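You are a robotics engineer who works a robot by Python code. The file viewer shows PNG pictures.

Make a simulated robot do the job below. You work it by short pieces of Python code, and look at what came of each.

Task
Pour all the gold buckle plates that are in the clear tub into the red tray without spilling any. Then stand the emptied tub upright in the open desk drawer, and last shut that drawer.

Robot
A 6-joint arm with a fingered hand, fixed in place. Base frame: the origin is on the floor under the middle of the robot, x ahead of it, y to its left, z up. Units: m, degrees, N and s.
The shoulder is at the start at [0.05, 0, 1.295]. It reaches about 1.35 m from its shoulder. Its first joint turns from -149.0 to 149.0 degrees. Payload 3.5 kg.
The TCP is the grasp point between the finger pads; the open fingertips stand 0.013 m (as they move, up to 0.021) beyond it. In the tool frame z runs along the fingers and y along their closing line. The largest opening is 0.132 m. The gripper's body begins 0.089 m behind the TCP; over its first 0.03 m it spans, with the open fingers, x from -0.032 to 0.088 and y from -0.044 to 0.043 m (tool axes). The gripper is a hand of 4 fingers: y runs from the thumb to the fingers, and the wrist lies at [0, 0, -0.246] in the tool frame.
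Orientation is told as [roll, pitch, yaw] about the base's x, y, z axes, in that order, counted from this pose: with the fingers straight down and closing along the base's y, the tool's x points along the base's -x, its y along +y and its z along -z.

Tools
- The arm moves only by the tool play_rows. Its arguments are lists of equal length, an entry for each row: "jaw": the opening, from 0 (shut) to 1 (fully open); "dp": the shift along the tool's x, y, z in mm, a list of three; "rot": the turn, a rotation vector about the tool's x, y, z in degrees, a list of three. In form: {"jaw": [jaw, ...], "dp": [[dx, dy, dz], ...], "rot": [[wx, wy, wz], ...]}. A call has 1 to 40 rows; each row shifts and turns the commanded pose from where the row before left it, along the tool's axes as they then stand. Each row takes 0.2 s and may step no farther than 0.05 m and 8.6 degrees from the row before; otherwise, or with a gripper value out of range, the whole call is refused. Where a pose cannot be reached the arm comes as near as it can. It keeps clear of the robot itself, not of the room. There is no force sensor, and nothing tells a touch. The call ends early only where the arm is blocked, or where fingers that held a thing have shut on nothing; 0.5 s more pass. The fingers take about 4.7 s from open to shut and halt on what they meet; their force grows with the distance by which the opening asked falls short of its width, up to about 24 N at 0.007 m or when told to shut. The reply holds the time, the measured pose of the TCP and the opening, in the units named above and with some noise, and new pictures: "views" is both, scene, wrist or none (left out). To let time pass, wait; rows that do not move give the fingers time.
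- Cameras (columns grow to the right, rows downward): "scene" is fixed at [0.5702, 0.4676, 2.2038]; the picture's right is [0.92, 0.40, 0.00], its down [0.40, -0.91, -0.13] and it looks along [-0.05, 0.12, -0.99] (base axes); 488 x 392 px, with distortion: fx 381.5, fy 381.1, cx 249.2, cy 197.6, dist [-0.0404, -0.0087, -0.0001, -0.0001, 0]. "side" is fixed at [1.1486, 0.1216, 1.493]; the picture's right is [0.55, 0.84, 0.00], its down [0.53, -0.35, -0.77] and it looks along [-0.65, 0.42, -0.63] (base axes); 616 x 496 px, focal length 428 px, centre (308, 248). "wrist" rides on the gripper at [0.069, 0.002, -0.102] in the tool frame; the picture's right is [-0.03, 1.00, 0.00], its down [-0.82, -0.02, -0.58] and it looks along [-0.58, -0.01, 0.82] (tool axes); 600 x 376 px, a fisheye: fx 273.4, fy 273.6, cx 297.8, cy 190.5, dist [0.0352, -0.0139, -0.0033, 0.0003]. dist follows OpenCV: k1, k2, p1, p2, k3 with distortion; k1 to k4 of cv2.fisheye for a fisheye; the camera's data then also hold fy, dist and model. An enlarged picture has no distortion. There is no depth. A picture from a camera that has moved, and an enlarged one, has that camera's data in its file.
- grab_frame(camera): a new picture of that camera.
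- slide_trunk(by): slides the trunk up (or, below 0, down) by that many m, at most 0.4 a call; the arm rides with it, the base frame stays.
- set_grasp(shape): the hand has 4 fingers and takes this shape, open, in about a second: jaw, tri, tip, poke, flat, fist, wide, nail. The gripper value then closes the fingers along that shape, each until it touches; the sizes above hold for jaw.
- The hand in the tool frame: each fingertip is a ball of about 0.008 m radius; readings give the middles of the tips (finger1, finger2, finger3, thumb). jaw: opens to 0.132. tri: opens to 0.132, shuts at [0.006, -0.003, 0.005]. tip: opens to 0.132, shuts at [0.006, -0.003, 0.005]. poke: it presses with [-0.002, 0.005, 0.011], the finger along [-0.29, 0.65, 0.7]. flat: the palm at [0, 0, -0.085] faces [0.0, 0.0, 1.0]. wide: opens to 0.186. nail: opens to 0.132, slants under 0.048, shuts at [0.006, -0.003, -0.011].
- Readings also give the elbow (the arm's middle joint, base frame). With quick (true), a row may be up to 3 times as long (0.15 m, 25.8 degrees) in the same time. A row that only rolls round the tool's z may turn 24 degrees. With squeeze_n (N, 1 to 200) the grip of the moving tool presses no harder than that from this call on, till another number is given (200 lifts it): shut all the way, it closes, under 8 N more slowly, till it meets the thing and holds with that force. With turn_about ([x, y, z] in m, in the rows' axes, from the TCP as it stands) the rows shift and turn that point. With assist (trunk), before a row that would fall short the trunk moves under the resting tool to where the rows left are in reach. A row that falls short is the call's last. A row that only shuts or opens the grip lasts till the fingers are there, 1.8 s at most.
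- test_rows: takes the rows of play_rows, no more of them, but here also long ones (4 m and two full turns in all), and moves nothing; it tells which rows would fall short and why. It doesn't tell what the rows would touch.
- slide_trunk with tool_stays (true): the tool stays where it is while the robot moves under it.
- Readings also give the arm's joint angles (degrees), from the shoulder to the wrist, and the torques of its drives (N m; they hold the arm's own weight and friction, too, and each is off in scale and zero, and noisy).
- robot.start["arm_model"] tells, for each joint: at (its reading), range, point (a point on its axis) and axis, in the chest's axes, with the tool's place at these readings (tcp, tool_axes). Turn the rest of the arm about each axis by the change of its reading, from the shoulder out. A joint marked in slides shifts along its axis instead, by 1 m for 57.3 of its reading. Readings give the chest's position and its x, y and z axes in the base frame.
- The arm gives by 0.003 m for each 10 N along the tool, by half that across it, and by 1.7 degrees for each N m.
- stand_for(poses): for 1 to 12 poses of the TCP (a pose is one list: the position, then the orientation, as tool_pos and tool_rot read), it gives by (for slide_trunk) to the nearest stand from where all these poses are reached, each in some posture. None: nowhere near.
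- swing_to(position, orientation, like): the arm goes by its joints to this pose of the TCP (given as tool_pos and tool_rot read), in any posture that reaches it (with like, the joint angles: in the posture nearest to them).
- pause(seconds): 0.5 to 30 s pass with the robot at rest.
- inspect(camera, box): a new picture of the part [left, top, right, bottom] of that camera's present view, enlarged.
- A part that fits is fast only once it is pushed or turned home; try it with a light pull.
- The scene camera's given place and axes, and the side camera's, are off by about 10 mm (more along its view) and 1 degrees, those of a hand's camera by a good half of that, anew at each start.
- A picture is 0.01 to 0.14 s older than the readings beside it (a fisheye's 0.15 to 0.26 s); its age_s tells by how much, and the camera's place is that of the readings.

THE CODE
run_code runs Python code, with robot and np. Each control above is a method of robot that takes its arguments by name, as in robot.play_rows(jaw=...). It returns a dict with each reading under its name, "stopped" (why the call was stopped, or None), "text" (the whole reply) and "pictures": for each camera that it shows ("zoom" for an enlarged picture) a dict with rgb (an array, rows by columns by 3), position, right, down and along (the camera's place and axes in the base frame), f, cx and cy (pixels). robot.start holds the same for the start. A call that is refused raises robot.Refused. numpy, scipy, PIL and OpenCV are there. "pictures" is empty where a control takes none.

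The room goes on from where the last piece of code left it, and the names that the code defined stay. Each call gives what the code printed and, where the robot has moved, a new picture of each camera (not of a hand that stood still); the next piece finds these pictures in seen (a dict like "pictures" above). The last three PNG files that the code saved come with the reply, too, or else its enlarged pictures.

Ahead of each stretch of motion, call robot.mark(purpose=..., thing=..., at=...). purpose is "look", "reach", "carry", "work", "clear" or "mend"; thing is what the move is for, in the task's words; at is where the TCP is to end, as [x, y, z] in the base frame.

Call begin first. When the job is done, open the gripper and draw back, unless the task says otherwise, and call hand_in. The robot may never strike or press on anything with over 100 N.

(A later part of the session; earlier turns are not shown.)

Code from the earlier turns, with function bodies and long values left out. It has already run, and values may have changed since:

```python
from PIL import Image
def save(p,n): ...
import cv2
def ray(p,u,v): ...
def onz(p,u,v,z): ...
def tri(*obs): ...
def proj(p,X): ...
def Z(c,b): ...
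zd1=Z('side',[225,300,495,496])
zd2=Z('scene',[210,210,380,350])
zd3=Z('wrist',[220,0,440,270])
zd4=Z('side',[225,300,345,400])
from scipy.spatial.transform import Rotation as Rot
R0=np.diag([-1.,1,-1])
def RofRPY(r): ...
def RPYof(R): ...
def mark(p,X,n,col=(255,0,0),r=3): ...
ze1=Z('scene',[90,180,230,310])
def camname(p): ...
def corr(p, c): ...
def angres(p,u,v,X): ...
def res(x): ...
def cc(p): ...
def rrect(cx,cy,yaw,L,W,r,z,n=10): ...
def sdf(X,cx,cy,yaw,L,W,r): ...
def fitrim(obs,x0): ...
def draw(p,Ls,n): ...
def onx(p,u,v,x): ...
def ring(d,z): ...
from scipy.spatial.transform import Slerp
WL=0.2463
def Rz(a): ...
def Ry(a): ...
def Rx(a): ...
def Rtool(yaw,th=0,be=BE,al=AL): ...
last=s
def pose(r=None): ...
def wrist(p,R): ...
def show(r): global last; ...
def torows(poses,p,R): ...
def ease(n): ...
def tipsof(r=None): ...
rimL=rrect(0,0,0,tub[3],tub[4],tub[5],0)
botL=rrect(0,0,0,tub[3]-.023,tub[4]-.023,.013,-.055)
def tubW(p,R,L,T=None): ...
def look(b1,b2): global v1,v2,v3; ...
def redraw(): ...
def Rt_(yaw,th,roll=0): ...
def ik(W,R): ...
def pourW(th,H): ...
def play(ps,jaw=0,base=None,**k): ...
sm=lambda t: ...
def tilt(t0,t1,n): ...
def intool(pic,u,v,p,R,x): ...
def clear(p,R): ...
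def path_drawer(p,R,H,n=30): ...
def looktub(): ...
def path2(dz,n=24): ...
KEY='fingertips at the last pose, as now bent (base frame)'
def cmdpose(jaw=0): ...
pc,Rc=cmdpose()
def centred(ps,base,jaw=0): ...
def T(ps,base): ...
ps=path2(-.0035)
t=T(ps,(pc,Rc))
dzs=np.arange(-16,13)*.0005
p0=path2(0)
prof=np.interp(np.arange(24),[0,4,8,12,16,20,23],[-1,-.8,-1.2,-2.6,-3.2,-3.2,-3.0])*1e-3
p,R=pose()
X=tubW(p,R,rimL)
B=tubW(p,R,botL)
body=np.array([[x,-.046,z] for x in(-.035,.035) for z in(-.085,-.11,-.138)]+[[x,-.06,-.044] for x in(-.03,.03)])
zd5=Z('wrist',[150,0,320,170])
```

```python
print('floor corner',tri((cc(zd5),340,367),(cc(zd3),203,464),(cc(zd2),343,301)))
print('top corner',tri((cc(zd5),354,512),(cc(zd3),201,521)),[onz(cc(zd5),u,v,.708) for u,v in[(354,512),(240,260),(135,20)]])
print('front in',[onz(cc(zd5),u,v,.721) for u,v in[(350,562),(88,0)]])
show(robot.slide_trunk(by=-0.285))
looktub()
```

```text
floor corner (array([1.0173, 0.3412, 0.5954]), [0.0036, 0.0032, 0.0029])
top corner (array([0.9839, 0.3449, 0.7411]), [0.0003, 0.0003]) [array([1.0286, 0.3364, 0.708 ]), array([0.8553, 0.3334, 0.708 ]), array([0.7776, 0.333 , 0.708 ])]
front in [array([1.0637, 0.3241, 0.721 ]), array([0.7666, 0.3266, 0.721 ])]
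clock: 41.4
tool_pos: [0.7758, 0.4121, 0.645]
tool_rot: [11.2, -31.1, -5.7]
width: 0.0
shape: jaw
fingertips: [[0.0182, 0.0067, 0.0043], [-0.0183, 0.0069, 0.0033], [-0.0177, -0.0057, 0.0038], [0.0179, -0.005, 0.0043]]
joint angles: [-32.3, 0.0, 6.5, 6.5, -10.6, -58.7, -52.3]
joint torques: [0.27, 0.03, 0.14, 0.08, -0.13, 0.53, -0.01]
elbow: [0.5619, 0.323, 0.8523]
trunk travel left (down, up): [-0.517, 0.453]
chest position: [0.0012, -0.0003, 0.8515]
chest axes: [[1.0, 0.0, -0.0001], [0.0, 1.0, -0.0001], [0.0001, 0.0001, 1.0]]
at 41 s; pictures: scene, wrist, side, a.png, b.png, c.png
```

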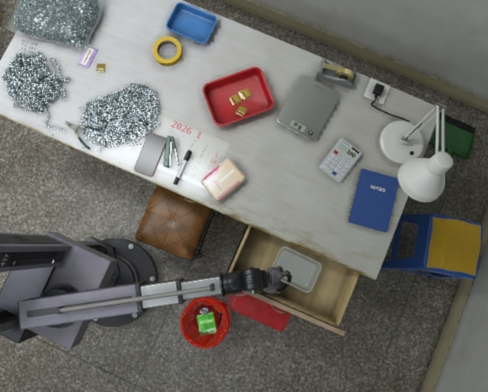

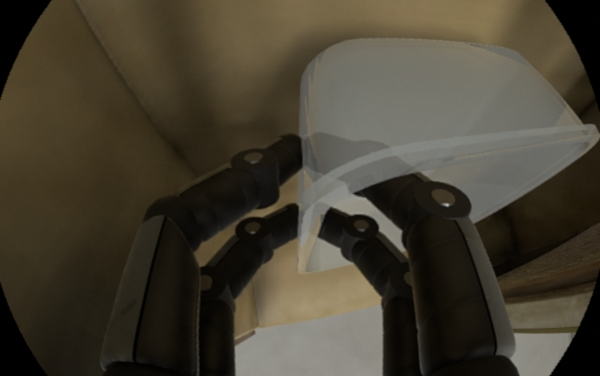

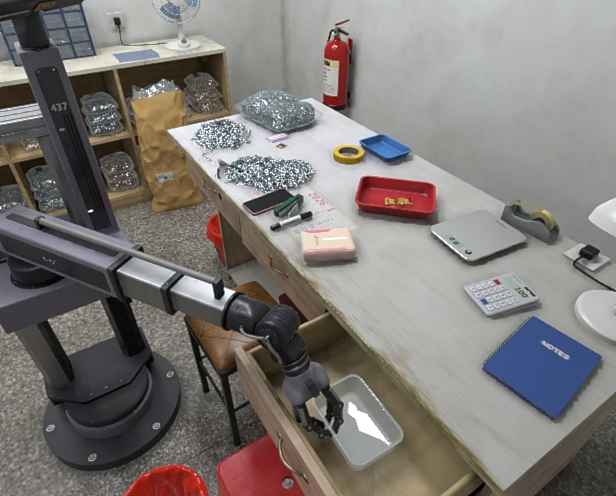

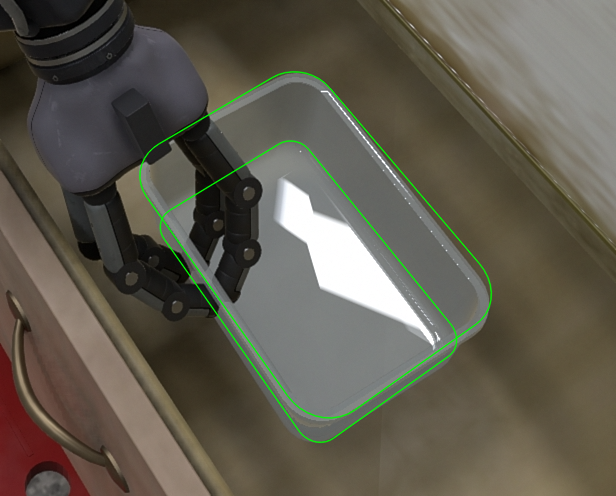

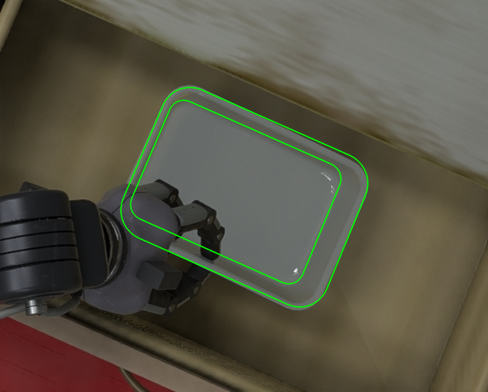

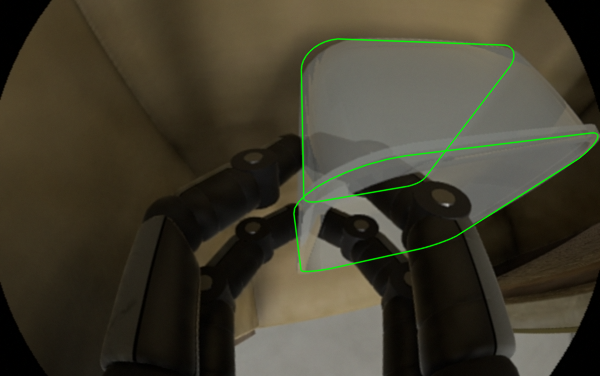

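```python
zd8=Z('wrist',[60,0,230,190]);im=np.clip(zd8['rgb'].astype(float)*2.5,0,255).astype(np.uint8);Image.fromarray(im).save('a.png')
for z in(.585,.59,.595,.60):
    print(z,[onz(cc(v3),u,v,z)[:2] for u,v in[(75,0),(148,118),(198,178)]],[onz(cc(zd5),u,v,z)[:2] for u,v in[(218,0),(340,367)]])
print(tubW(*pose(),botL)[:,2].min(),cc(v3)['position'])
```

```text
0.585 [array([0.6929, 0.3368]), array([0.7709, 0.3351]), array([0.8489, 0.3378])] [array([0.8265, 0.3375]), array([1.0303, 0.3364])]
0.59 [array([0.6916, 0.34  ]), array([0.7659, 0.3384]), array([0.84  , 0.3409])] [array([0.8245, 0.3383]), array([1.0256, 0.3372])]
0.595 [array([0.6903, 0.3432]), array([0.7608, 0.3417]), array([0.8312, 0.3441])] [array([0.8224, 0.3392]), array([1.0209, 0.3381])]
0.6 [array([0.689 , 0.3465]), array([0.7557, 0.345 ]), array([0.8224, 0.3473])] [array([0.8203, 0.34  ]), array([1.0163, 0.3389])]
0.6101377156153117 [0.6658 0.4034 0.6886]
at 41 s; pictures: a.png
```

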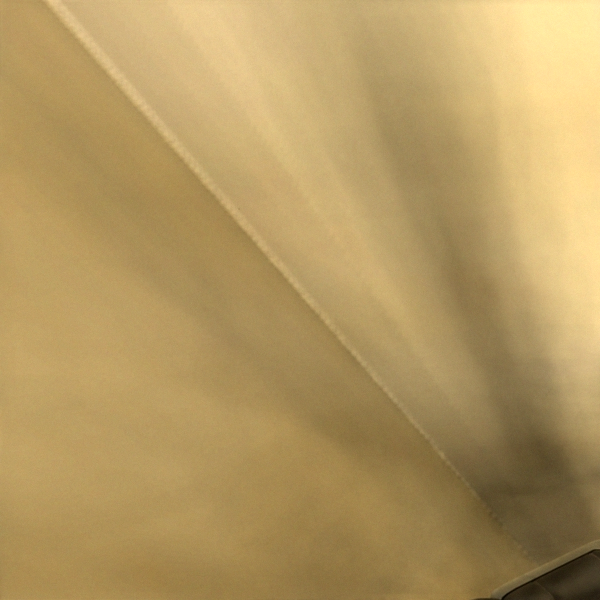

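```python
for z in(.585,.59,.595): print(z,[onz(cc(zd8),u,v,z)[:2] for u,v in[(48,0),(270,256),(445,458)]])
p,R=pose()
robot.mark(purpose='carry',thing='clear tub',at=[.776,.424,.624])
play([(p+[0,.012*a,0],R) for a in ease(2)])
show(robot.slide_trunk(by=-0.021))
v3prev=v3
looktub()
```

```text
0.585 [array([0.6889, 0.3371]), array([0.7194, 0.3372]), array([0.7765, 0.3373])]
0.59 [array([0.6878, 0.3403]), array([0.7168, 0.3404]), array([0.7712, 0.3405])]
0.595 [array([0.6867, 0.3435]), array([0.7143, 0.3436]), array([0.7659, 0.3437])]
max 6.0 0.0 every row is in reach
clock: 42.1
tool_pos: [0.7752, 0.4249, 0.6449]
tool_rot: [11.2, -31.1, -5.6]
width: 0.0
shape: jaw
fingertips: [[0.0182, 0.0067, 0.0043], [-0.0183, 0.0069, 0.0033], [-0.0177, -0.0057, 0.0038], [0.0179, -0.005, 0.0043]]
joint angles: [-33.1, 0.0, 6.7, 6.7, -11.1, -58.9, -51.4]
joint torques: [0.37, 0.06, -0.23, -0.43, -0.25, 0.53, 0.06]
elbow: [0.5626, 0.3344, 0.8526]
joints allow a turn about the tool's z of: [220.0, -120.0]
trunk travel left (down, up): [-0.517, 0.453]
chest position: [0.0011, -0.0003, 0.8518]
chest axes: [[1.0, -0.0001, 0.0], [0.0001, 1.0, -0.0001], [0.0, 0.0001, 1.0]]
aim [0.7758 0.4241 0.645 ] [ 11.2 -31.1  -5.7]
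clock: 43.0
tool_pos: [0.7749, 0.4238, 0.629]
tool_rot: [11.7, -31.6, -5.6]
width: 0.0003
shape: jaw
fingertips: [[0.0182, 0.0067, 0.0043], [-0.0183, 0.0069, 0.0033], [-0.0182, -0.0051, 0.0043], [0.0179, -0.005, 0.0043]]
joint angles: [-33.1, 0.0, 6.6, 6.6, -11.2, -58.4, -51.4]
joint torques: [-1.06, 0.01, -2.54, -2.62, 1.07, -2.73, -0.06]
elbow: [0.5611, 0.3355, 0.831]
trunk travel left (down, up): [-0.496, 0.474]
chest position: [-0.0012, -0.0006, 0.8324]
chest axes: [[1.0, 0.0, 0.0013], [0.0, 1.0, 0.0008], [-0.0013, -0.0008, 1.0]]
at 43 s; pictures: scene, wrist, side, a.png, b.png, c.png
```

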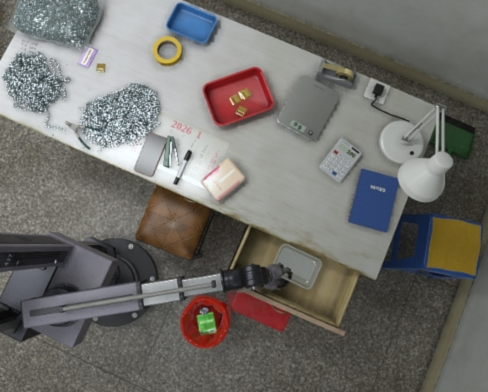

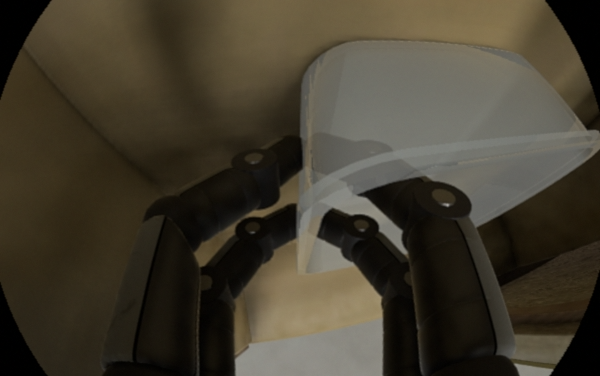

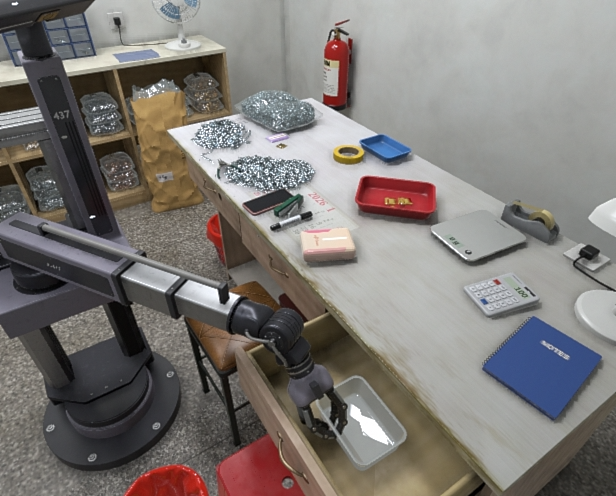

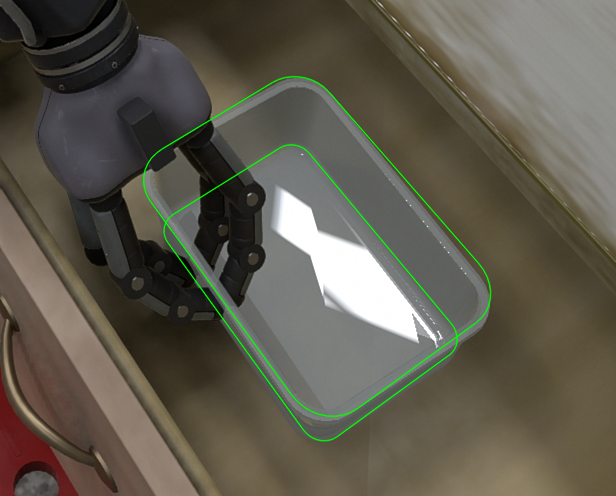

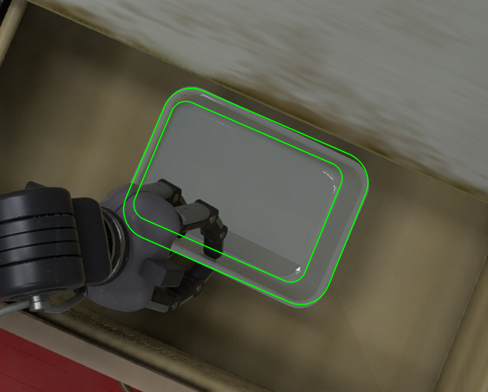

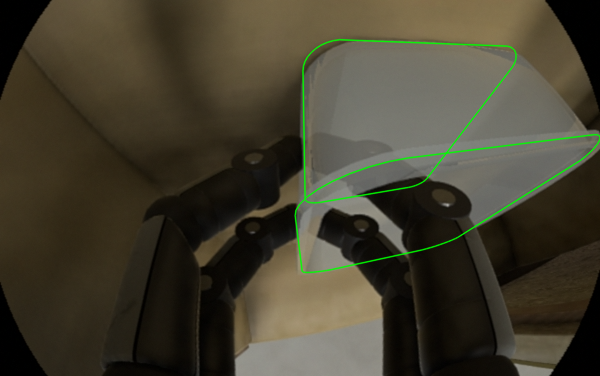

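```python
robot.mark(purpose='clear',thing='clear tub',at=[.775,.424,.77])
show(robot.play_rows(jaw=[.27],dp=[[0,0,0]],rot=[[0,0,0]]))
print(tipsof())
n1=Z('side',[280,355,420,480]);n2=Z('side',[255,420,335,496]);n3=Z('side',[235,225,345,335])
```

```text
clock: 44.7
tool_pos: [0.7749, 0.4249, 0.6247]
tool_rot: [11.3, -31.1, -5.4]
width: 0.0362
shape: jaw
fingertips: [[0.0179, 0.026, 0.005], [-0.0186, 0.0267, 0.0052], [-0.0177, -0.0252, 0.0054], [0.0188, -0.0259, 0.0046]]
joint angles: [-33.1, 0.0, 6.6, 6.6, -11.1, -58.9, -51.4]
joint torques: [0.49, 0.0, -0.74, -0.79, -0.24, 0.01, 0.04]
elbow: [0.5615, 0.3351, 0.8287]
joints allow a turn about the tool's z of: [220.0, -120.0]
trunk travel left (down, up): [-0.496, 0.474]
chest position: [0.0001, -0.0004, 0.8321]
chest axes: [[1.0, 0.0, 0.0002], [0.0, 1.0, 0.0001], [-0.0002, -0.0001, 1.0]]
[[0.762  0.4527 0.6156]
 [0.7932 0.4505 0.6344]
 [0.793  0.3994 0.6251]
 [0.7615 0.4016 0.6068]]
at 45 s; pictures: scene, wrist, side, 433_zoom.png, 434_zoom.png, 435_zoom.png
```

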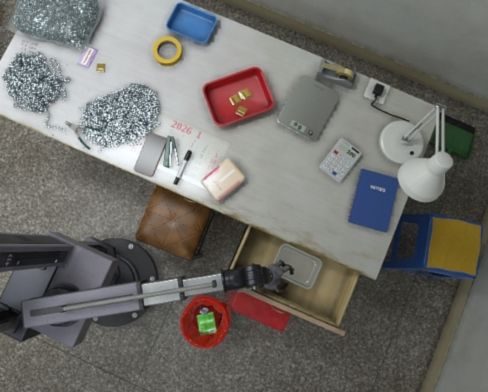

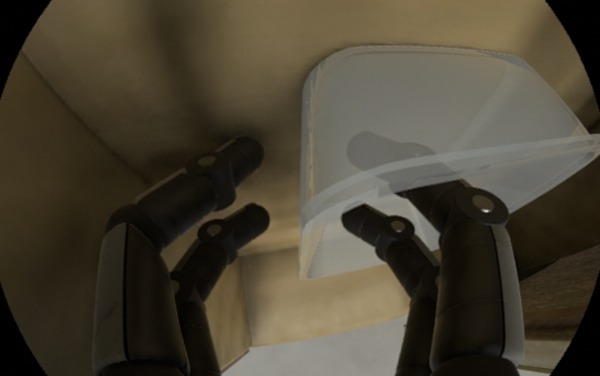

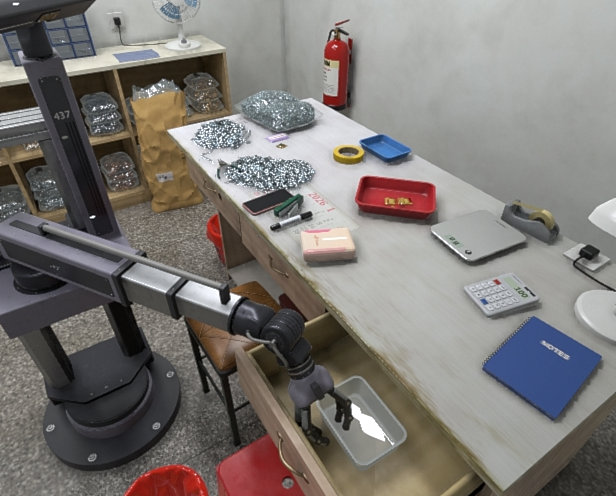

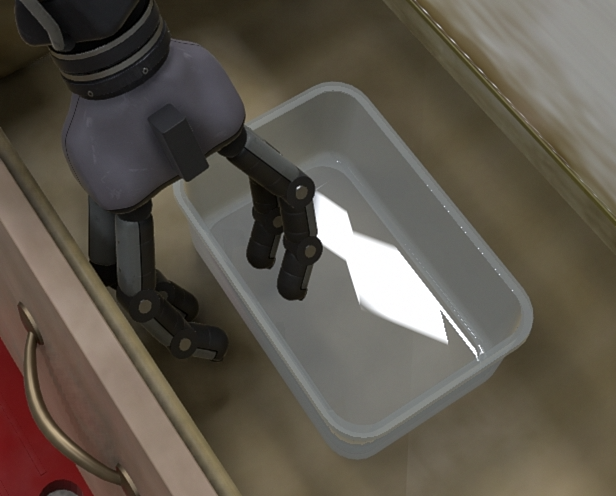

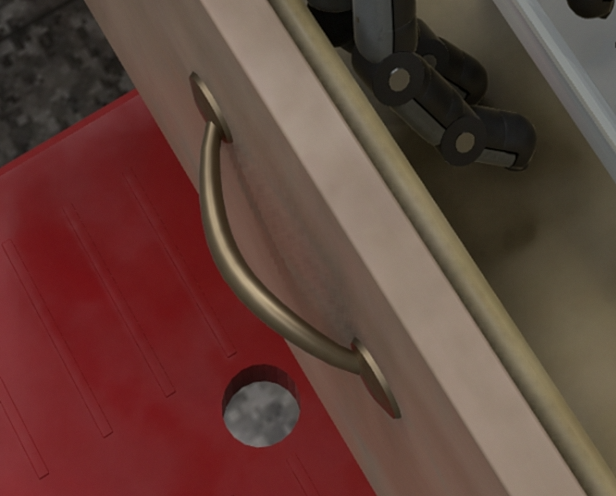

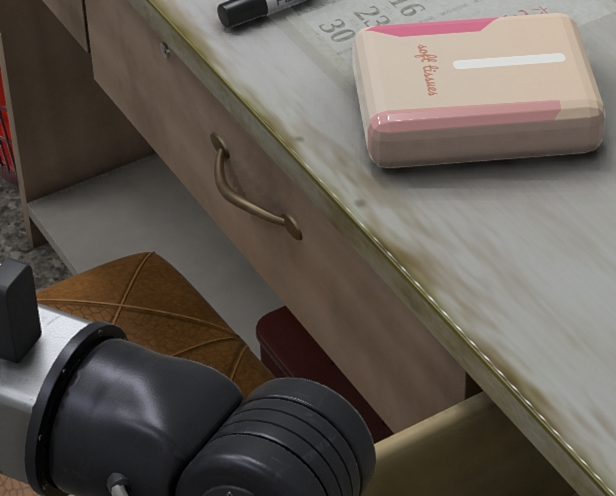

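```python
def ony(p,u,v,y):
    o,d=ray(p,u,v);return o+d*(y-o[1])/d[1]
h1=ony(cc(n2),211,107,.312);h2=ony(cc(n2),378,378,.312);print(h1,h2);hz=(h1[2]+h2[2])/2
print('bow',[onz(cc(n2),u,v,hz) for u,v in[(212,205),(235,270),(270,313)]])
print('neighbour',onz(cc(n3),220,144,hz),onz(cc(n3),294,226,hz),'bow',onz(cc(n3),230,195,hz),onz(cc(ze1),330,62,hz))
print('front bottom',ony(cc(zd4),86,422,.3125),'top',ony(cc(zd4),57,244,.3125))
zbm=ony(cc(zd4),86,422,.3125)[2]
print('neigh bottom',[onz(cc(n3),u,v,zbm) for u,v in[(95,78),(250,268),(392,428)]],onz(cc(zd3),430,31,zbm))
print('neigh edge',onx(cc(zd4),506,50,.547),onx(cc(n3),466,385,.547))
print('red stool',tri((cc(zd1),103,352),(cc(zd3),130,150)),tri((cc(zd2),210,336),(cc(zd3),104,343)))
```

```text
[0.7545 0.312  0.6654] [0.8502 0.312  0.6674]
bow [array([0.7813, 0.297 , 0.6664]), array([0.8016, 0.2931, 0.6664]), array([0.8177, 0.2955, 0.6664])]
neighbour [0.2543 0.5651 0.6664] [0.3508 0.5657 0.6664] bow [0.3029 0.5458 0.6664] [0.3009 0.5442 0.6664]
front bottom [0.5521 0.3125 0.5843] top [0.5533 0.3125 0.7247]
neigh bottom [array([0.0463, 0.5656, 0.5843]), array([0.2929, 0.5624, 0.5843]), array([0.466 , 0.5662, 0.5843])] [0.5433 0.5658 0.5843]
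neigh edge [0.547  0.5623 0.7007] [0.547  0.5627 0.6993]
red stool (array([0.6463, 0.3035, 0.5195]), [0.0319, 0.0319]) (array([0.8813, 0.1969, 0.4639]), [0.0034, 0.0034])
at 45 s; pictures: none, as the robot has not moved
```

```python
Rp=Rx(62)@R0;Pp=np.array([.695,.272,.65]);Wp=wrist(Pp,Rp);print(Rp[:,2],Wp)
hand=np.array([[x,y,z] for x in(-.03,.03) for y,z in[(-.035,.016),(.035,.016),(-.052,-.01),(.052,-.01),(-.062,-.044),(.062,-.044),(-.047,-.085),(.047,-.085),(-.047,-.138),(.047,-.138)]]+[[.09,y,z] for y in(-.02,.02) for z in(-.085,-.12)])
def path3(p,R,n=14):
    W0=wrist(p,R);W1=np.r_[Wp[:2],W0[2]];sl=Slerp([0,1],Rot.from_matrix([R,Rp]))
    return [(W0+(W1-W0)*a+WL*sl(a).as_matrix()[:,2],sl(a).as_matrix()) for a in ease(n)]
p,R=pose()
for lift in(.11,.125,.14):
    m=[]
    for q in path3(p+[0,0,lift],R,60):
        X=q[0]+hand@q[1].T;k=(X[:,1]>.295)&(X[:,1]<.35)
        if k.any(): m.append(X[k,2].min()-.724)
    print(lift,min(m))
robot.mark(purpose='clear',thing='clear tub',at=[.775,.425,.75])
show(robot.slide_trunk(by=0.125))
```

```text
[ 0.      0.8829 -0.4695] [0.695  0.0545 0.7656]
0.11 -0.01247351852322931
0.125 0.0025264814767707033
0.14 0.017526481476770717
clock: 46.7
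tool_pos: [0.7745, 0.4253, 0.7491]
tool_rot: [11.3, -31.1, -5.6]
width: 0.0353
shape: jaw
fingertips: [[0.0179, 0.026, 0.005], [-0.0186, 0.0267, 0.0052], [-0.0177, -0.0252, 0.0054], [0.0185, -0.0271, 0.0046]]
joint angles: [-33.1, 0.0, 6.6, 6.6, -11.0, -58.8, -51.4]
joint torques: [0.12, 0.05, -0.34, -0.3, -0.2, 0.59, 0.01]
elbow: [0.5616, 0.3353, 0.9558]
trunk travel left (down, up): [-0.621, 0.349]
chest position: [0.0004, -0.0003, 0.9558]
chest axes: [[1.0, 0.0, 0.0], [0.0, 1.0, 0.0], [0.0, 0.0, 1.0]]
at 47 s; pictures: scene, wrist, side
```

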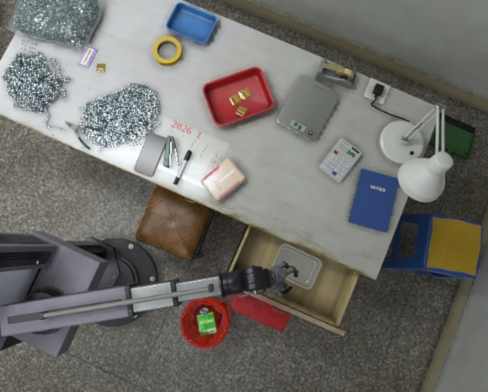

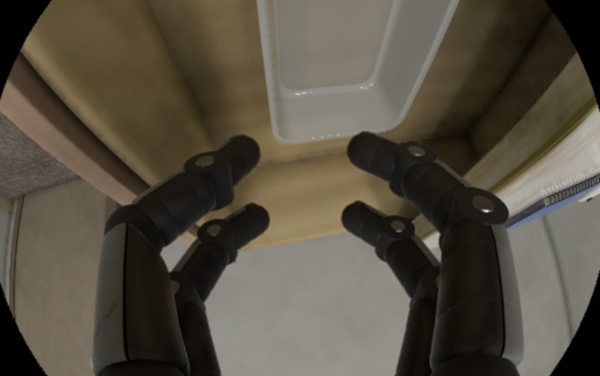

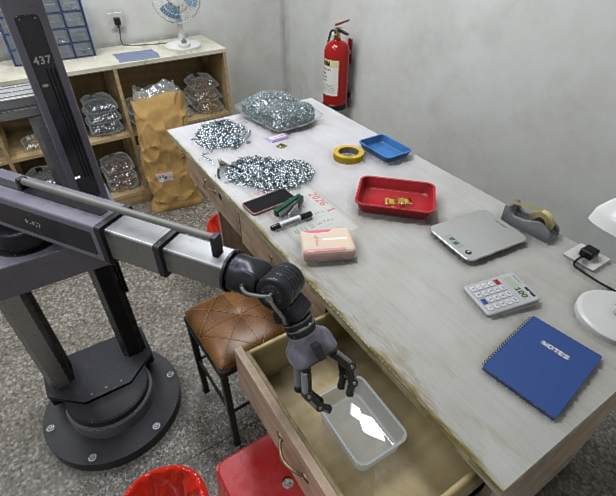

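```python
def path3(p,R,n=16):
    W0=wrist(p,R);W1=np.r_[Wp[:2],W0[2]];sl=Slerp([0,1],Rot.from_matrix([R,Rp]));o=[]
    for i in range(1,n+1):
        t=i/n;Rr=sl(sm(t/.8)).as_matrix();o.append((W0+(W1-W0)*sm((t-.05)/.95)+WL*Rr[:,2],Rr))
    return o
base=cmdpose();m=[]
for q in path3(*base,60):
    X=q[0]+hand@q[1].T;k=(X[:,1]>.295)&(X[:,1]<.35);k2=X[:,1]>.53
    if k.any(): m.append(X[k,2].min()-.724)
    if k2.any(): m.append(X[k2,2].min()-.76)
print(min(m))
def centre_rows(ps,base,step=3):
    out=[];ks=sorted(set(list(range(0,len(ps),step))+[len(ps)-1]));cs=[];c=0
    for k in ks:
        pre=[(q[0]+[0,0,np.interp(i,ks[:len(cs)],cs)],q[1]) for i,q in enumerate(ps[:k])]
        ok=[dz for dz in c+np.arange(-6,7)*.001 if T(pre+[(ps[k][0]+[.015,0,dz],ps[k][1])],base)['text'].startswith('every')]
        c=float(np.median(ok));cs.append(c)
    print('centres',np.array(cs))
    return [(q[0]+[0,0,np.interp(i,ks,cs)],q[1]) for i,q in enumerate(ps)]
if min(m)>.018:
    ps=centre_rows(path3(*base),base)
    robot.mark(purpose='reach',thing='open desk drawer',at=Pp.tolist())
    play(ps,base=base)
    print(tipsof())
```

```text
0.037912358897183474
centres [-0.0005  0.      0.0005  0.0005 -0.0005 -0.0015]
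max 25.9 7.1 every row is in reach
clock: 50.4
tool_pos: [0.6947, 0.2723, 0.8403]
tool_rot: [62.0, 0.0, -0.2]
width: 0.0001
shape: jaw
fingertips: [[0.0184, 0.0075, 0.0056], [-0.0178, 0.0068, 0.004], [-0.0184, -0.0066, 0.0049], [0.0176, -0.0054, 0.0041]]
joint angles: [-4.9, 0.0, 4.8, 4.8, 61.8, -85.6, -87.6]
joint torques: [-0.56, 0.02, 0.22, 0.14, 0.92, 0.06, 0.05]
elbow: [0.5933, 0.0465, 0.9552]
joints allow a turn about the tool's z of: [260.0, -80.0]
trunk travel left (down, up): [-0.621, 0.349]
chest position: [0.0004, -0.0003, 0.9555]
chest axes: [[1.0, 0.0, 0.0], [0.0, 1.0, 0.0], [0.0, 0.0, 1.0]]
aim [0.695 0.272 0.839] [62.  0.  0.]
[[0.6763 0.2808 0.8443]
 [0.7125 0.279  0.8444]
 [0.7131 0.2735 0.8322]
 [0.6771 0.2734 0.8336]]
at 50 s; pictures: scene, wrist, side
```

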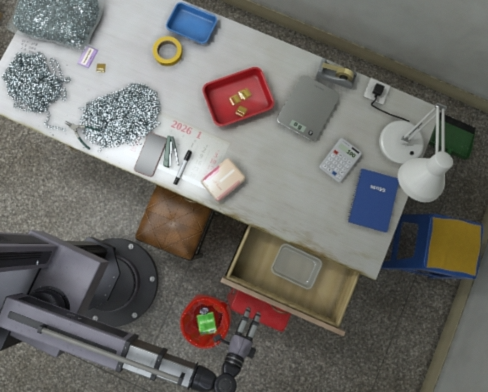

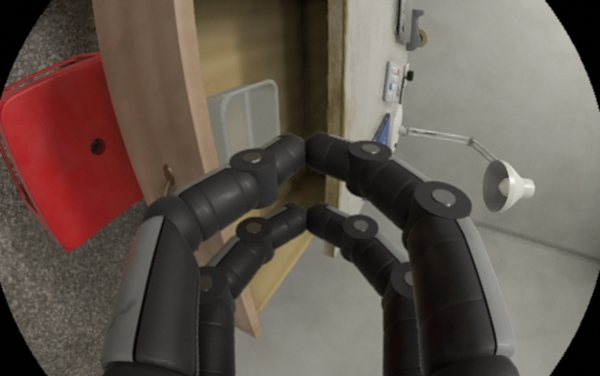

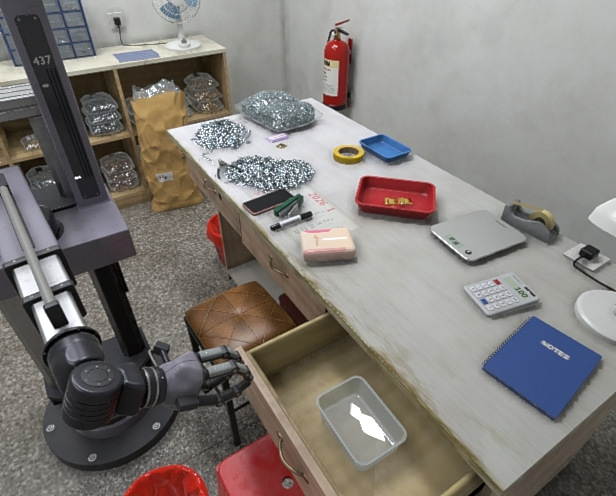

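```python
show(robot.slide_trunk(by=-0.19))
base=cmdpose();p,R=base
robot.mark(purpose='work',thing='open desk drawer',at=[.695,.547,.65])
ps=centre_rows([(p+[0,(.547-p[1])*a,0],R) for a in ease(20)],base,step=5)
play(ps,base=base)
print(tipsof())
n1=Z('side',[280,270,440,430]);n2=Z('scene',[200,200,330,290]);n3=Z('wrist',[200,0,450,260])
```

```text
clock: 53.0
tool_pos: [0.6945, 0.2722, 0.6505]
tool_rot: [61.8, 0.1, -0.2]
width: 0.0005
shape: jaw
fingertips: [[0.0184, 0.0075, 0.0056], [-0.0178, 0.0068, 0.004], [-0.0177, -0.0058, 0.0041], [0.0176, -0.0054, 0.0041]]
joint angles: [-4.9, 0.0, 4.8, 4.8, 61.7, -85.5, -87.5]
joint torques: [-0.45, 0.03, 0.19, 0.19, 0.87, 0.08, 0.05]
elbow: [0.5955, 0.0475, 0.7667]
trunk travel left (down, up): [-0.431, 0.539]
chest position: [-0.0005, 0.0004, 0.7668]
chest axes: [[1.0, 0.0, 0.0], [0.0, 1.0, 0.0], [0.0, 0.0, 1.0]]
centres [-0.0005  0.0005  0.     -0.0015  0.    ]
max 20.5 0.0 every row is in reach
clock: 57.3
tool_pos: [0.6959, 0.5455, 0.6501]
tool_rot: [61.9, 0.1, 0.0]
width: 0.0039
shape: jaw
fingertips: [[0.0184, 0.0056, 0.0027], [-0.0179, 0.0054, 0.0032], [-0.0173, -0.0073, 0.0038], [0.0174, -0.0071, 0.0041]]
joint angles: [-26.9, 0.0, 7.0, 7.0, 59.1, -66.4, -76.4]
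joint torques: [-4.42, 0.03, 3.86, 3.97, 1.44, 0.64, 0.04]
elbow: [0.6038, 0.2816, 0.7617]
joints allow a turn about the tool's z of: [240.0, -90.0]
trunk travel left (down, up): [-0.431, 0.539]
chest position: [0.0, 0.0008, 0.7649]
chest axes: [[1.0, 0.0, 0.0001], [0.0, 1.0, 0.0003], [-0.0001, -0.0003, 1.0]]
aim [0.695  0.547  0.6498] [61.8132  0.0217  0.001 ]
[[0.6775 0.5505 0.6538]
 [0.7138 0.5509 0.6533]
 [0.7132 0.5454 0.6418]
 [0.6785 0.5458 0.6419]]
at 57 s; pictures: scene, wrist, side, 600_zoom.png, 601_zoom.png, 602_zoom.png
```

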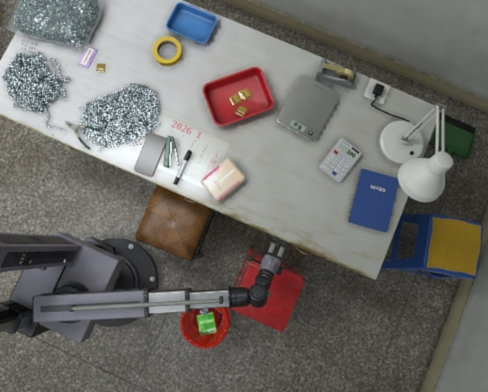

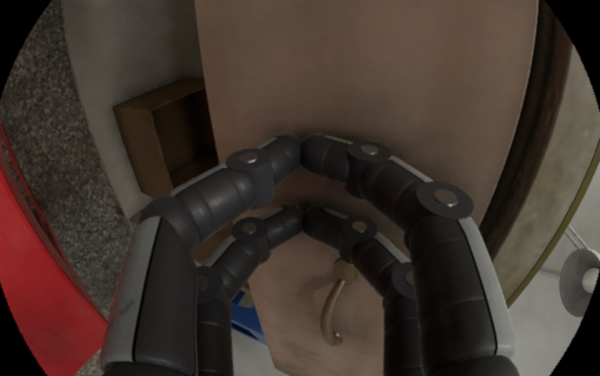

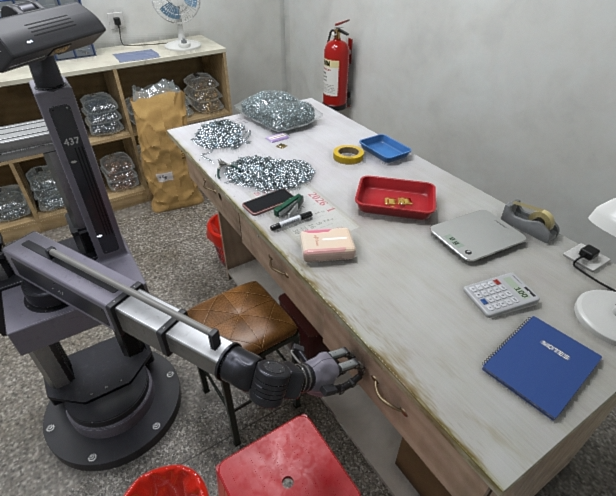

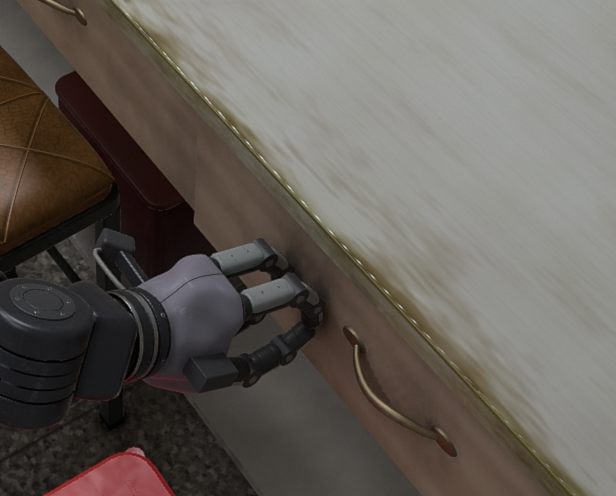

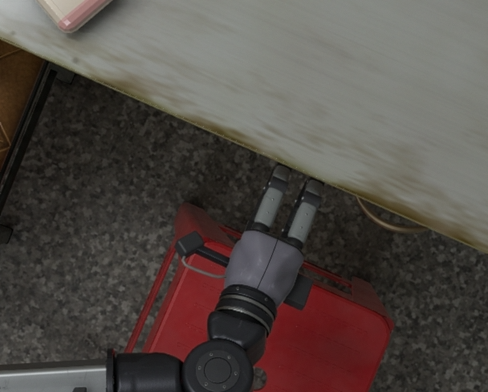

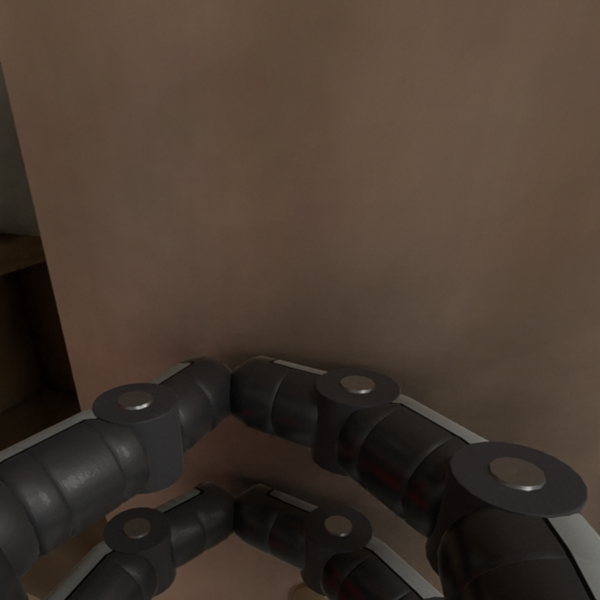

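```python
print(onz(cc(n1),353,338,hz),onz(cc(n1),444,441,hz))
m1=Z('side',[305,310,355,360]);m2=Z('side',[360,368,420,424])
Image.fromarray(np.clip(m1['rgb']*2.2,0,255).astype(np.uint8)).save('a.png');save(m2,'b.png')
m3=Z('wrist',[470,40,590,280]);Image.fromarray(np.clip(m3['rgb']*2.2,0,255).astype(np.uint8)).save('c.png')
```

```text
[0.7539 0.5567 0.6664] [0.8498 0.5569 0.6664]
at 57 s; pictures: a.png, b.png, c.png
```

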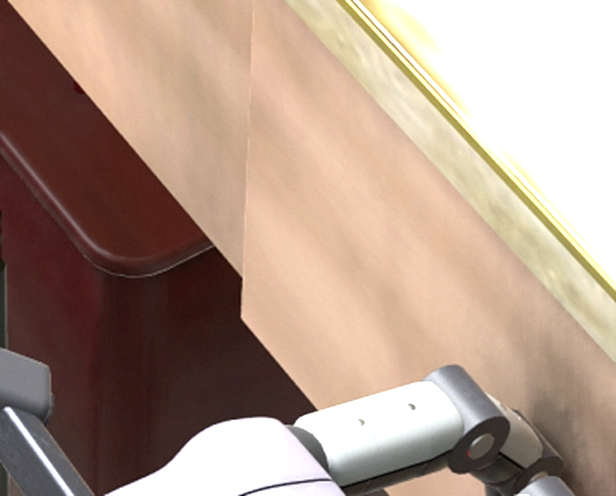

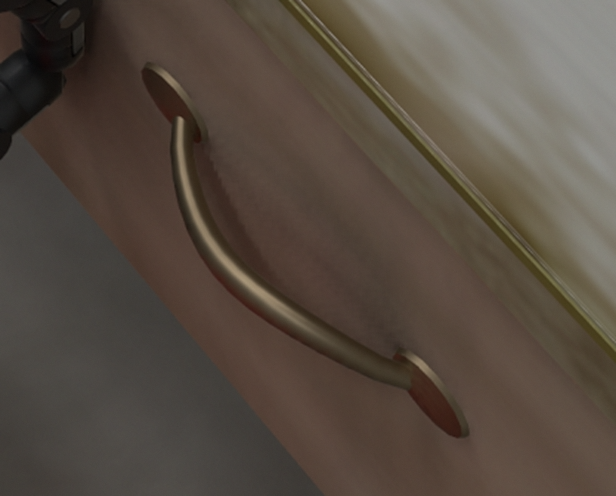

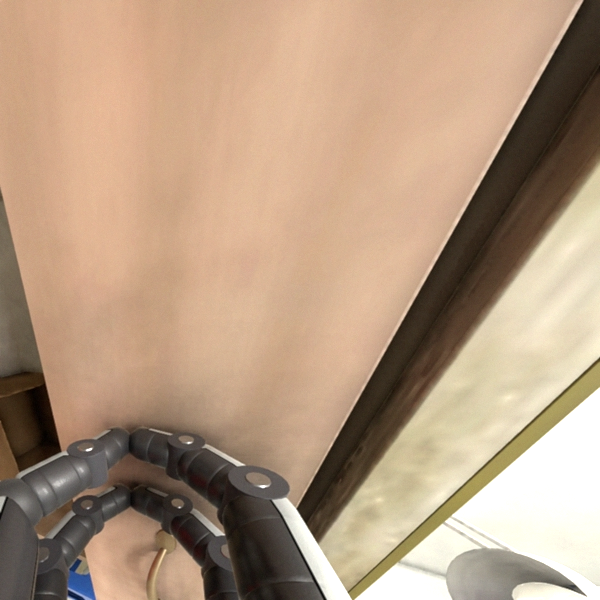

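```python
a=onz(cc(m1),241,317,zbm);b=onz(cc(m1),241,276,zbm);print(a,b,b[1]-a[1])
base=cmdpose();p,R=base
robot.mark(purpose='work',thing='open desk drawer',at=[.695,.557,.65])
play([(p+[0,.0105*a,0],R) for a in ease(3)],base=base)
m1=Z('side',[305,310,355,360]);m2=Z('side',[360,368,420,424])
Image.fromarray(np.clip(m1['rgb']*2.2,0,255).astype(np.uint8)).save('a.png');save(m2,'b.png')
```

```text
[0.5524 0.5571 0.5843] [0.5408 0.565  0.5843] 0.007879297828543796
max 5.1 0.0 every row is in reach
clock: 58.2
tool_pos: [0.696, 0.552, 0.6498]
tool_rot: [62.1, -0.1, -0.3]
width: 0.0056
shape: jaw
fingertips: [[0.0182, 0.0047, 0.0014], [-0.0175, 0.0036, 0.0017], [-0.0173, -0.0073, 0.0038], [0.0181, -0.0082, 0.0035]]
joint angles: [-27.5, 0.0, 7.1, 7.1, 59.1, -65.8, -76.1]
joint torques: [-9.78, 0.02, 4.94, 4.92, 1.72, 0.12, 0.01]
elbow: [0.6054, 0.2902, 0.7624]
joints allow a turn about the tool's z of: [240.0, -90.0]
trunk travel left (down, up): [-0.431, 0.539]
chest position: [-0.0001, 0.0005, 0.765]
chest axes: [[1.0, 0.0, 0.0001], [0.0, 1.0, 0.0008], [-0.0001, -0.0008, 1.0]]
aim [0.695  0.5581 0.6492] [61.8144  0.0242  0.001 ]
at 58 s; pictures: scene, wrist, side, a.png, b.png
```

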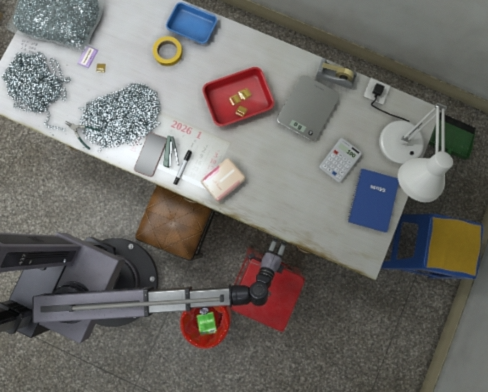

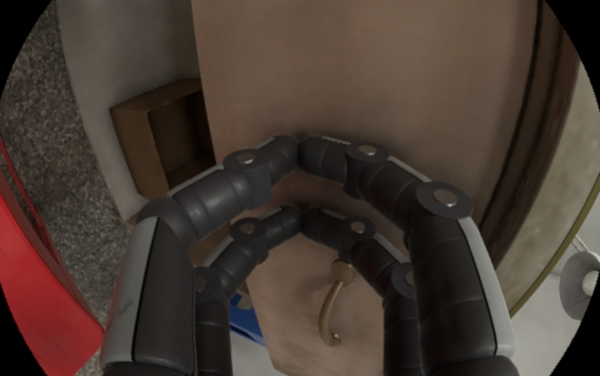

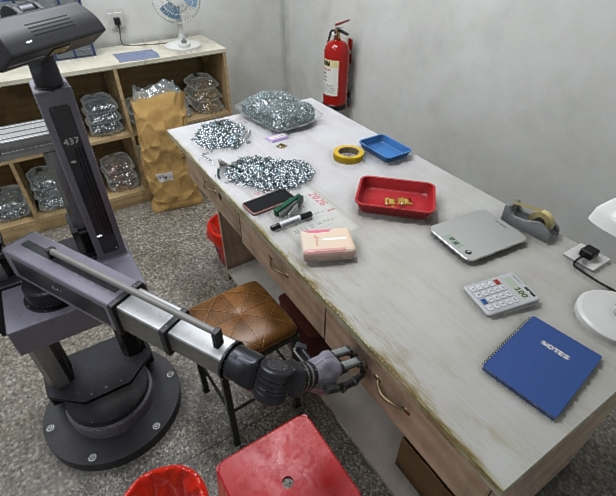

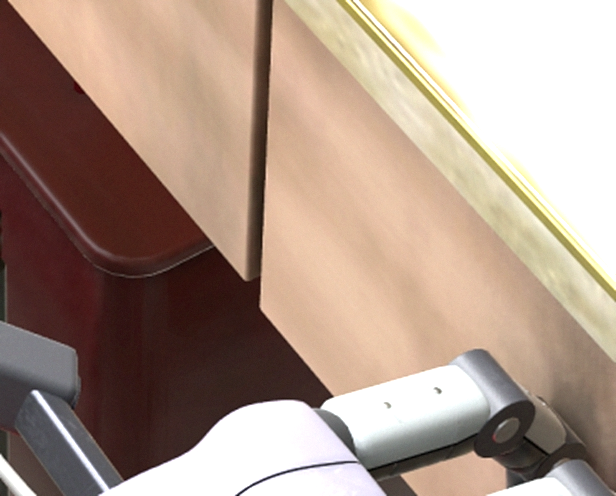

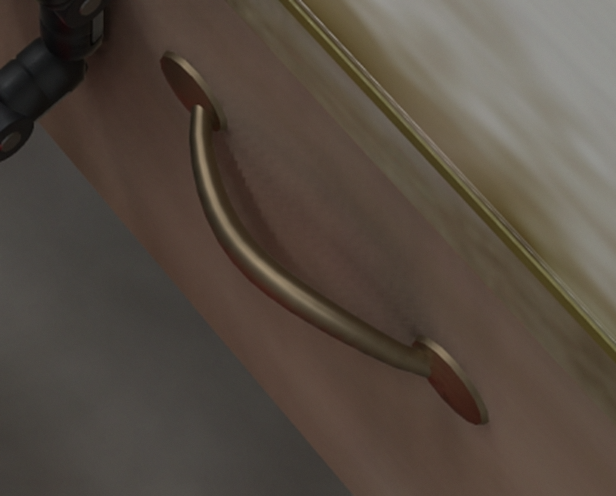

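```python
print(onz(cc(m1),260,305,zbm),onz(cc(m1),247,281,zbm))
print(onz(cc(m2),193,92,hz),onz(cc(m2),450,381,hz))
def ortho(p,x0,x1,y0,y1,z,s=4000):
    xs=np.arange(x0,x1,1/s)[:600];ys=np.arange(y1,y0,-1/s);G=np.array([[x,y,z] for y in ys for x in xs]);uv=proj(p,G).reshape(len(ys),len(xs),2).astype(np.float32)
    return cv2.remap(p['rgb'],uv[...,0],uv[...,1],cv2.INTER_CUBIC)
o1=Z('scene',[160,175,215,220]);o2=Z('scene',[278,230,333,275])
A=ortho(cc(o1),.227,.378,.52,.57,hz);B=ortho(cc(o2),.727,.878,.52,.57,hz)
Image.fromarray(np.clip(np.vstack([A,B])*1.6,0,255).astype(np.uint8)).save('a.png')
o3=Z('side',[255,245,305,290]);save(o3,'b.png')
o4=Z('side',[185,165,265,255]);Image.fromarray(np.clip(o4['rgb']*1.6,0,255).astype(np.uint8)).save('c.png')
```

```text
[0.5518 0.5637 0.5843] [0.5431 0.5654 0.5843]
[0.7557 0.5625 0.6664] [0.8502 0.5627 0.6664]
at 58 s; pictures: a.png, b.png, c.png
```

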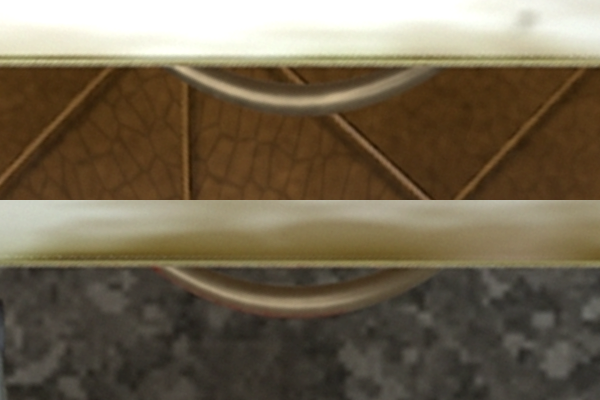

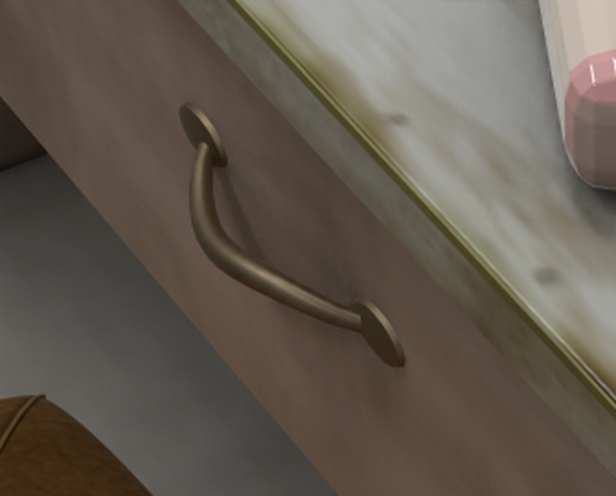

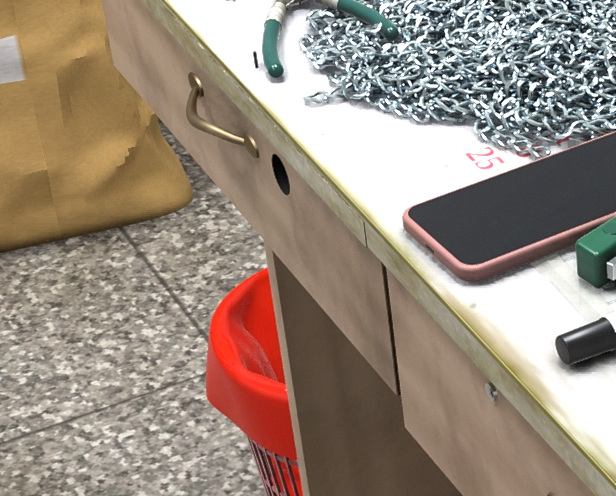

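```python
base=cmdpose();p,R=base
robot.mark(purpose='clear',thing='desk drawer',at=[.695,.42,.65])
ps=centre_rows([(p+[0,(.42-p[1])*a,0],R) for a in ease(9)],base,step=4)
play(ps,jaw=[0,0,.3,.6,1,1,1,1,1],base=base)
m1=Z('side',[305,310,355,360]);Image.fromarray(np.clip(m1['rgb']*2.2,0,255).astype(np.uint8)).save('a.png')
save(Z('scene',[212,75,268,125]),'b.png');save(Z('side',[368,180,428,222]),'c.png')
```

```text
centres [0.     0.001  0.0005]
max 23.0 0.0 every row is in reach
clock: 60.5
tool_pos: [0.6954, 0.4199, 0.6505]
tool_rot: [62.0, -0.1, -0.2]
width: 0.1242
shape: jaw
fingertips: [[0.0182, 0.074, 0.0058], [-0.0181, 0.0743, 0.0052], [-0.0179, -0.0741, 0.0046], [0.0177, -0.0738, 0.0052]]
joint angles: [-17.4, 0.0, 5.6, 5.6, 60.9, -74.6, -81.5]
joint torques: [-0.46, 0.01, 0.27, 0.21, 0.85, 0.15, 0.07]
elbow: [0.5982, 0.1711, 0.7666]
joints allow a turn about the tool's z of: [250.0, -90.0]
trunk travel left (down, up): [-0.431, 0.539]
chest position: [0.0, 0.001, 0.7649]
chest axes: [[1.0, 0.0, 0.0], [0.0, 1.0, 0.0], [0.0, 0.0, 1.0]]
aim [0.6952 0.42   0.6498] [61.8127  0.0217 -0.0003]
at 61 s; pictures: scene, wrist, side, a.png, b.png, c.png
```

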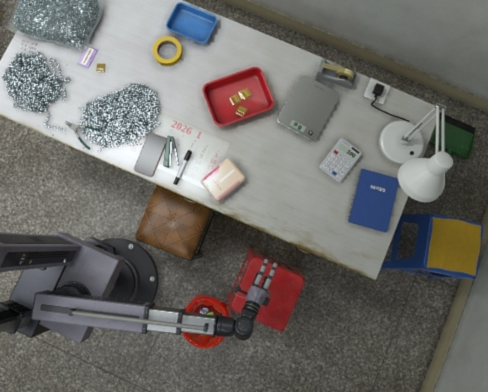

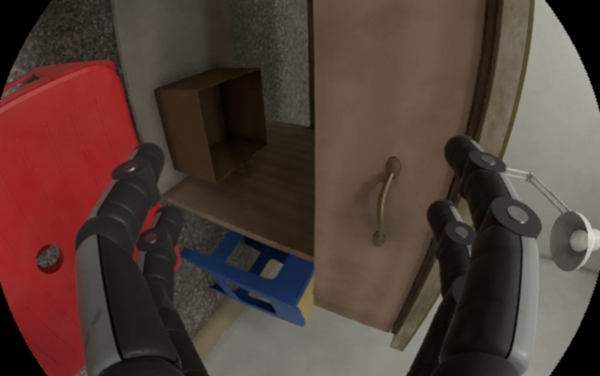

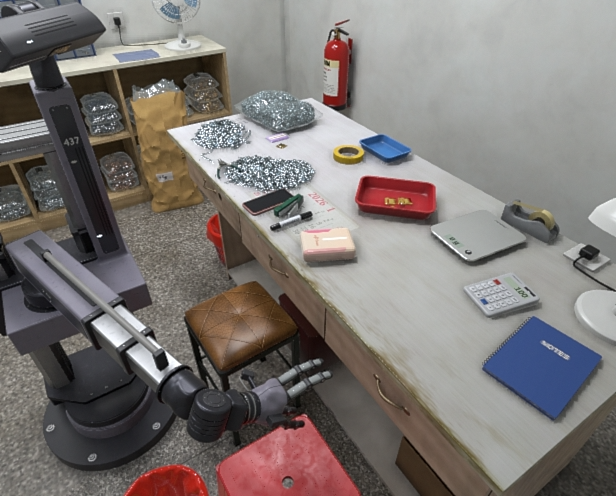

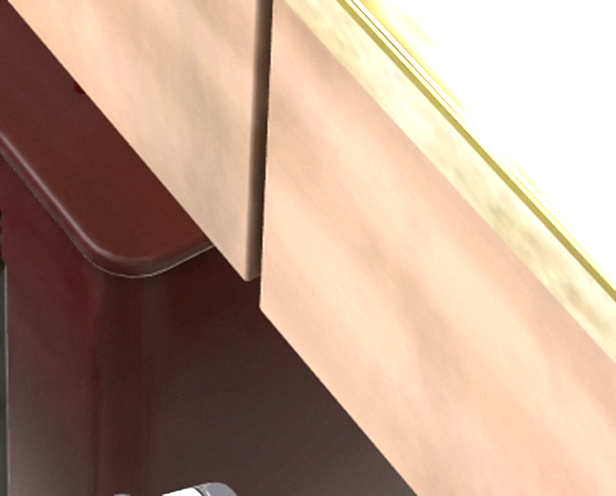

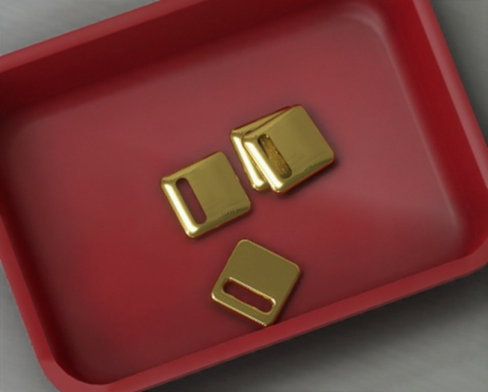

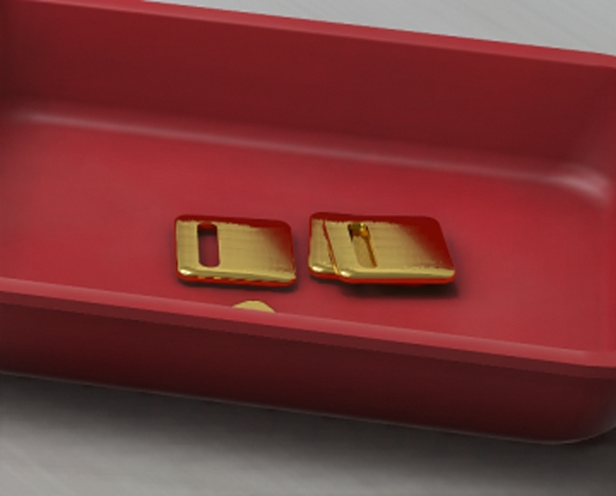

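Request:
hand_in()

```text
Handed in.
```

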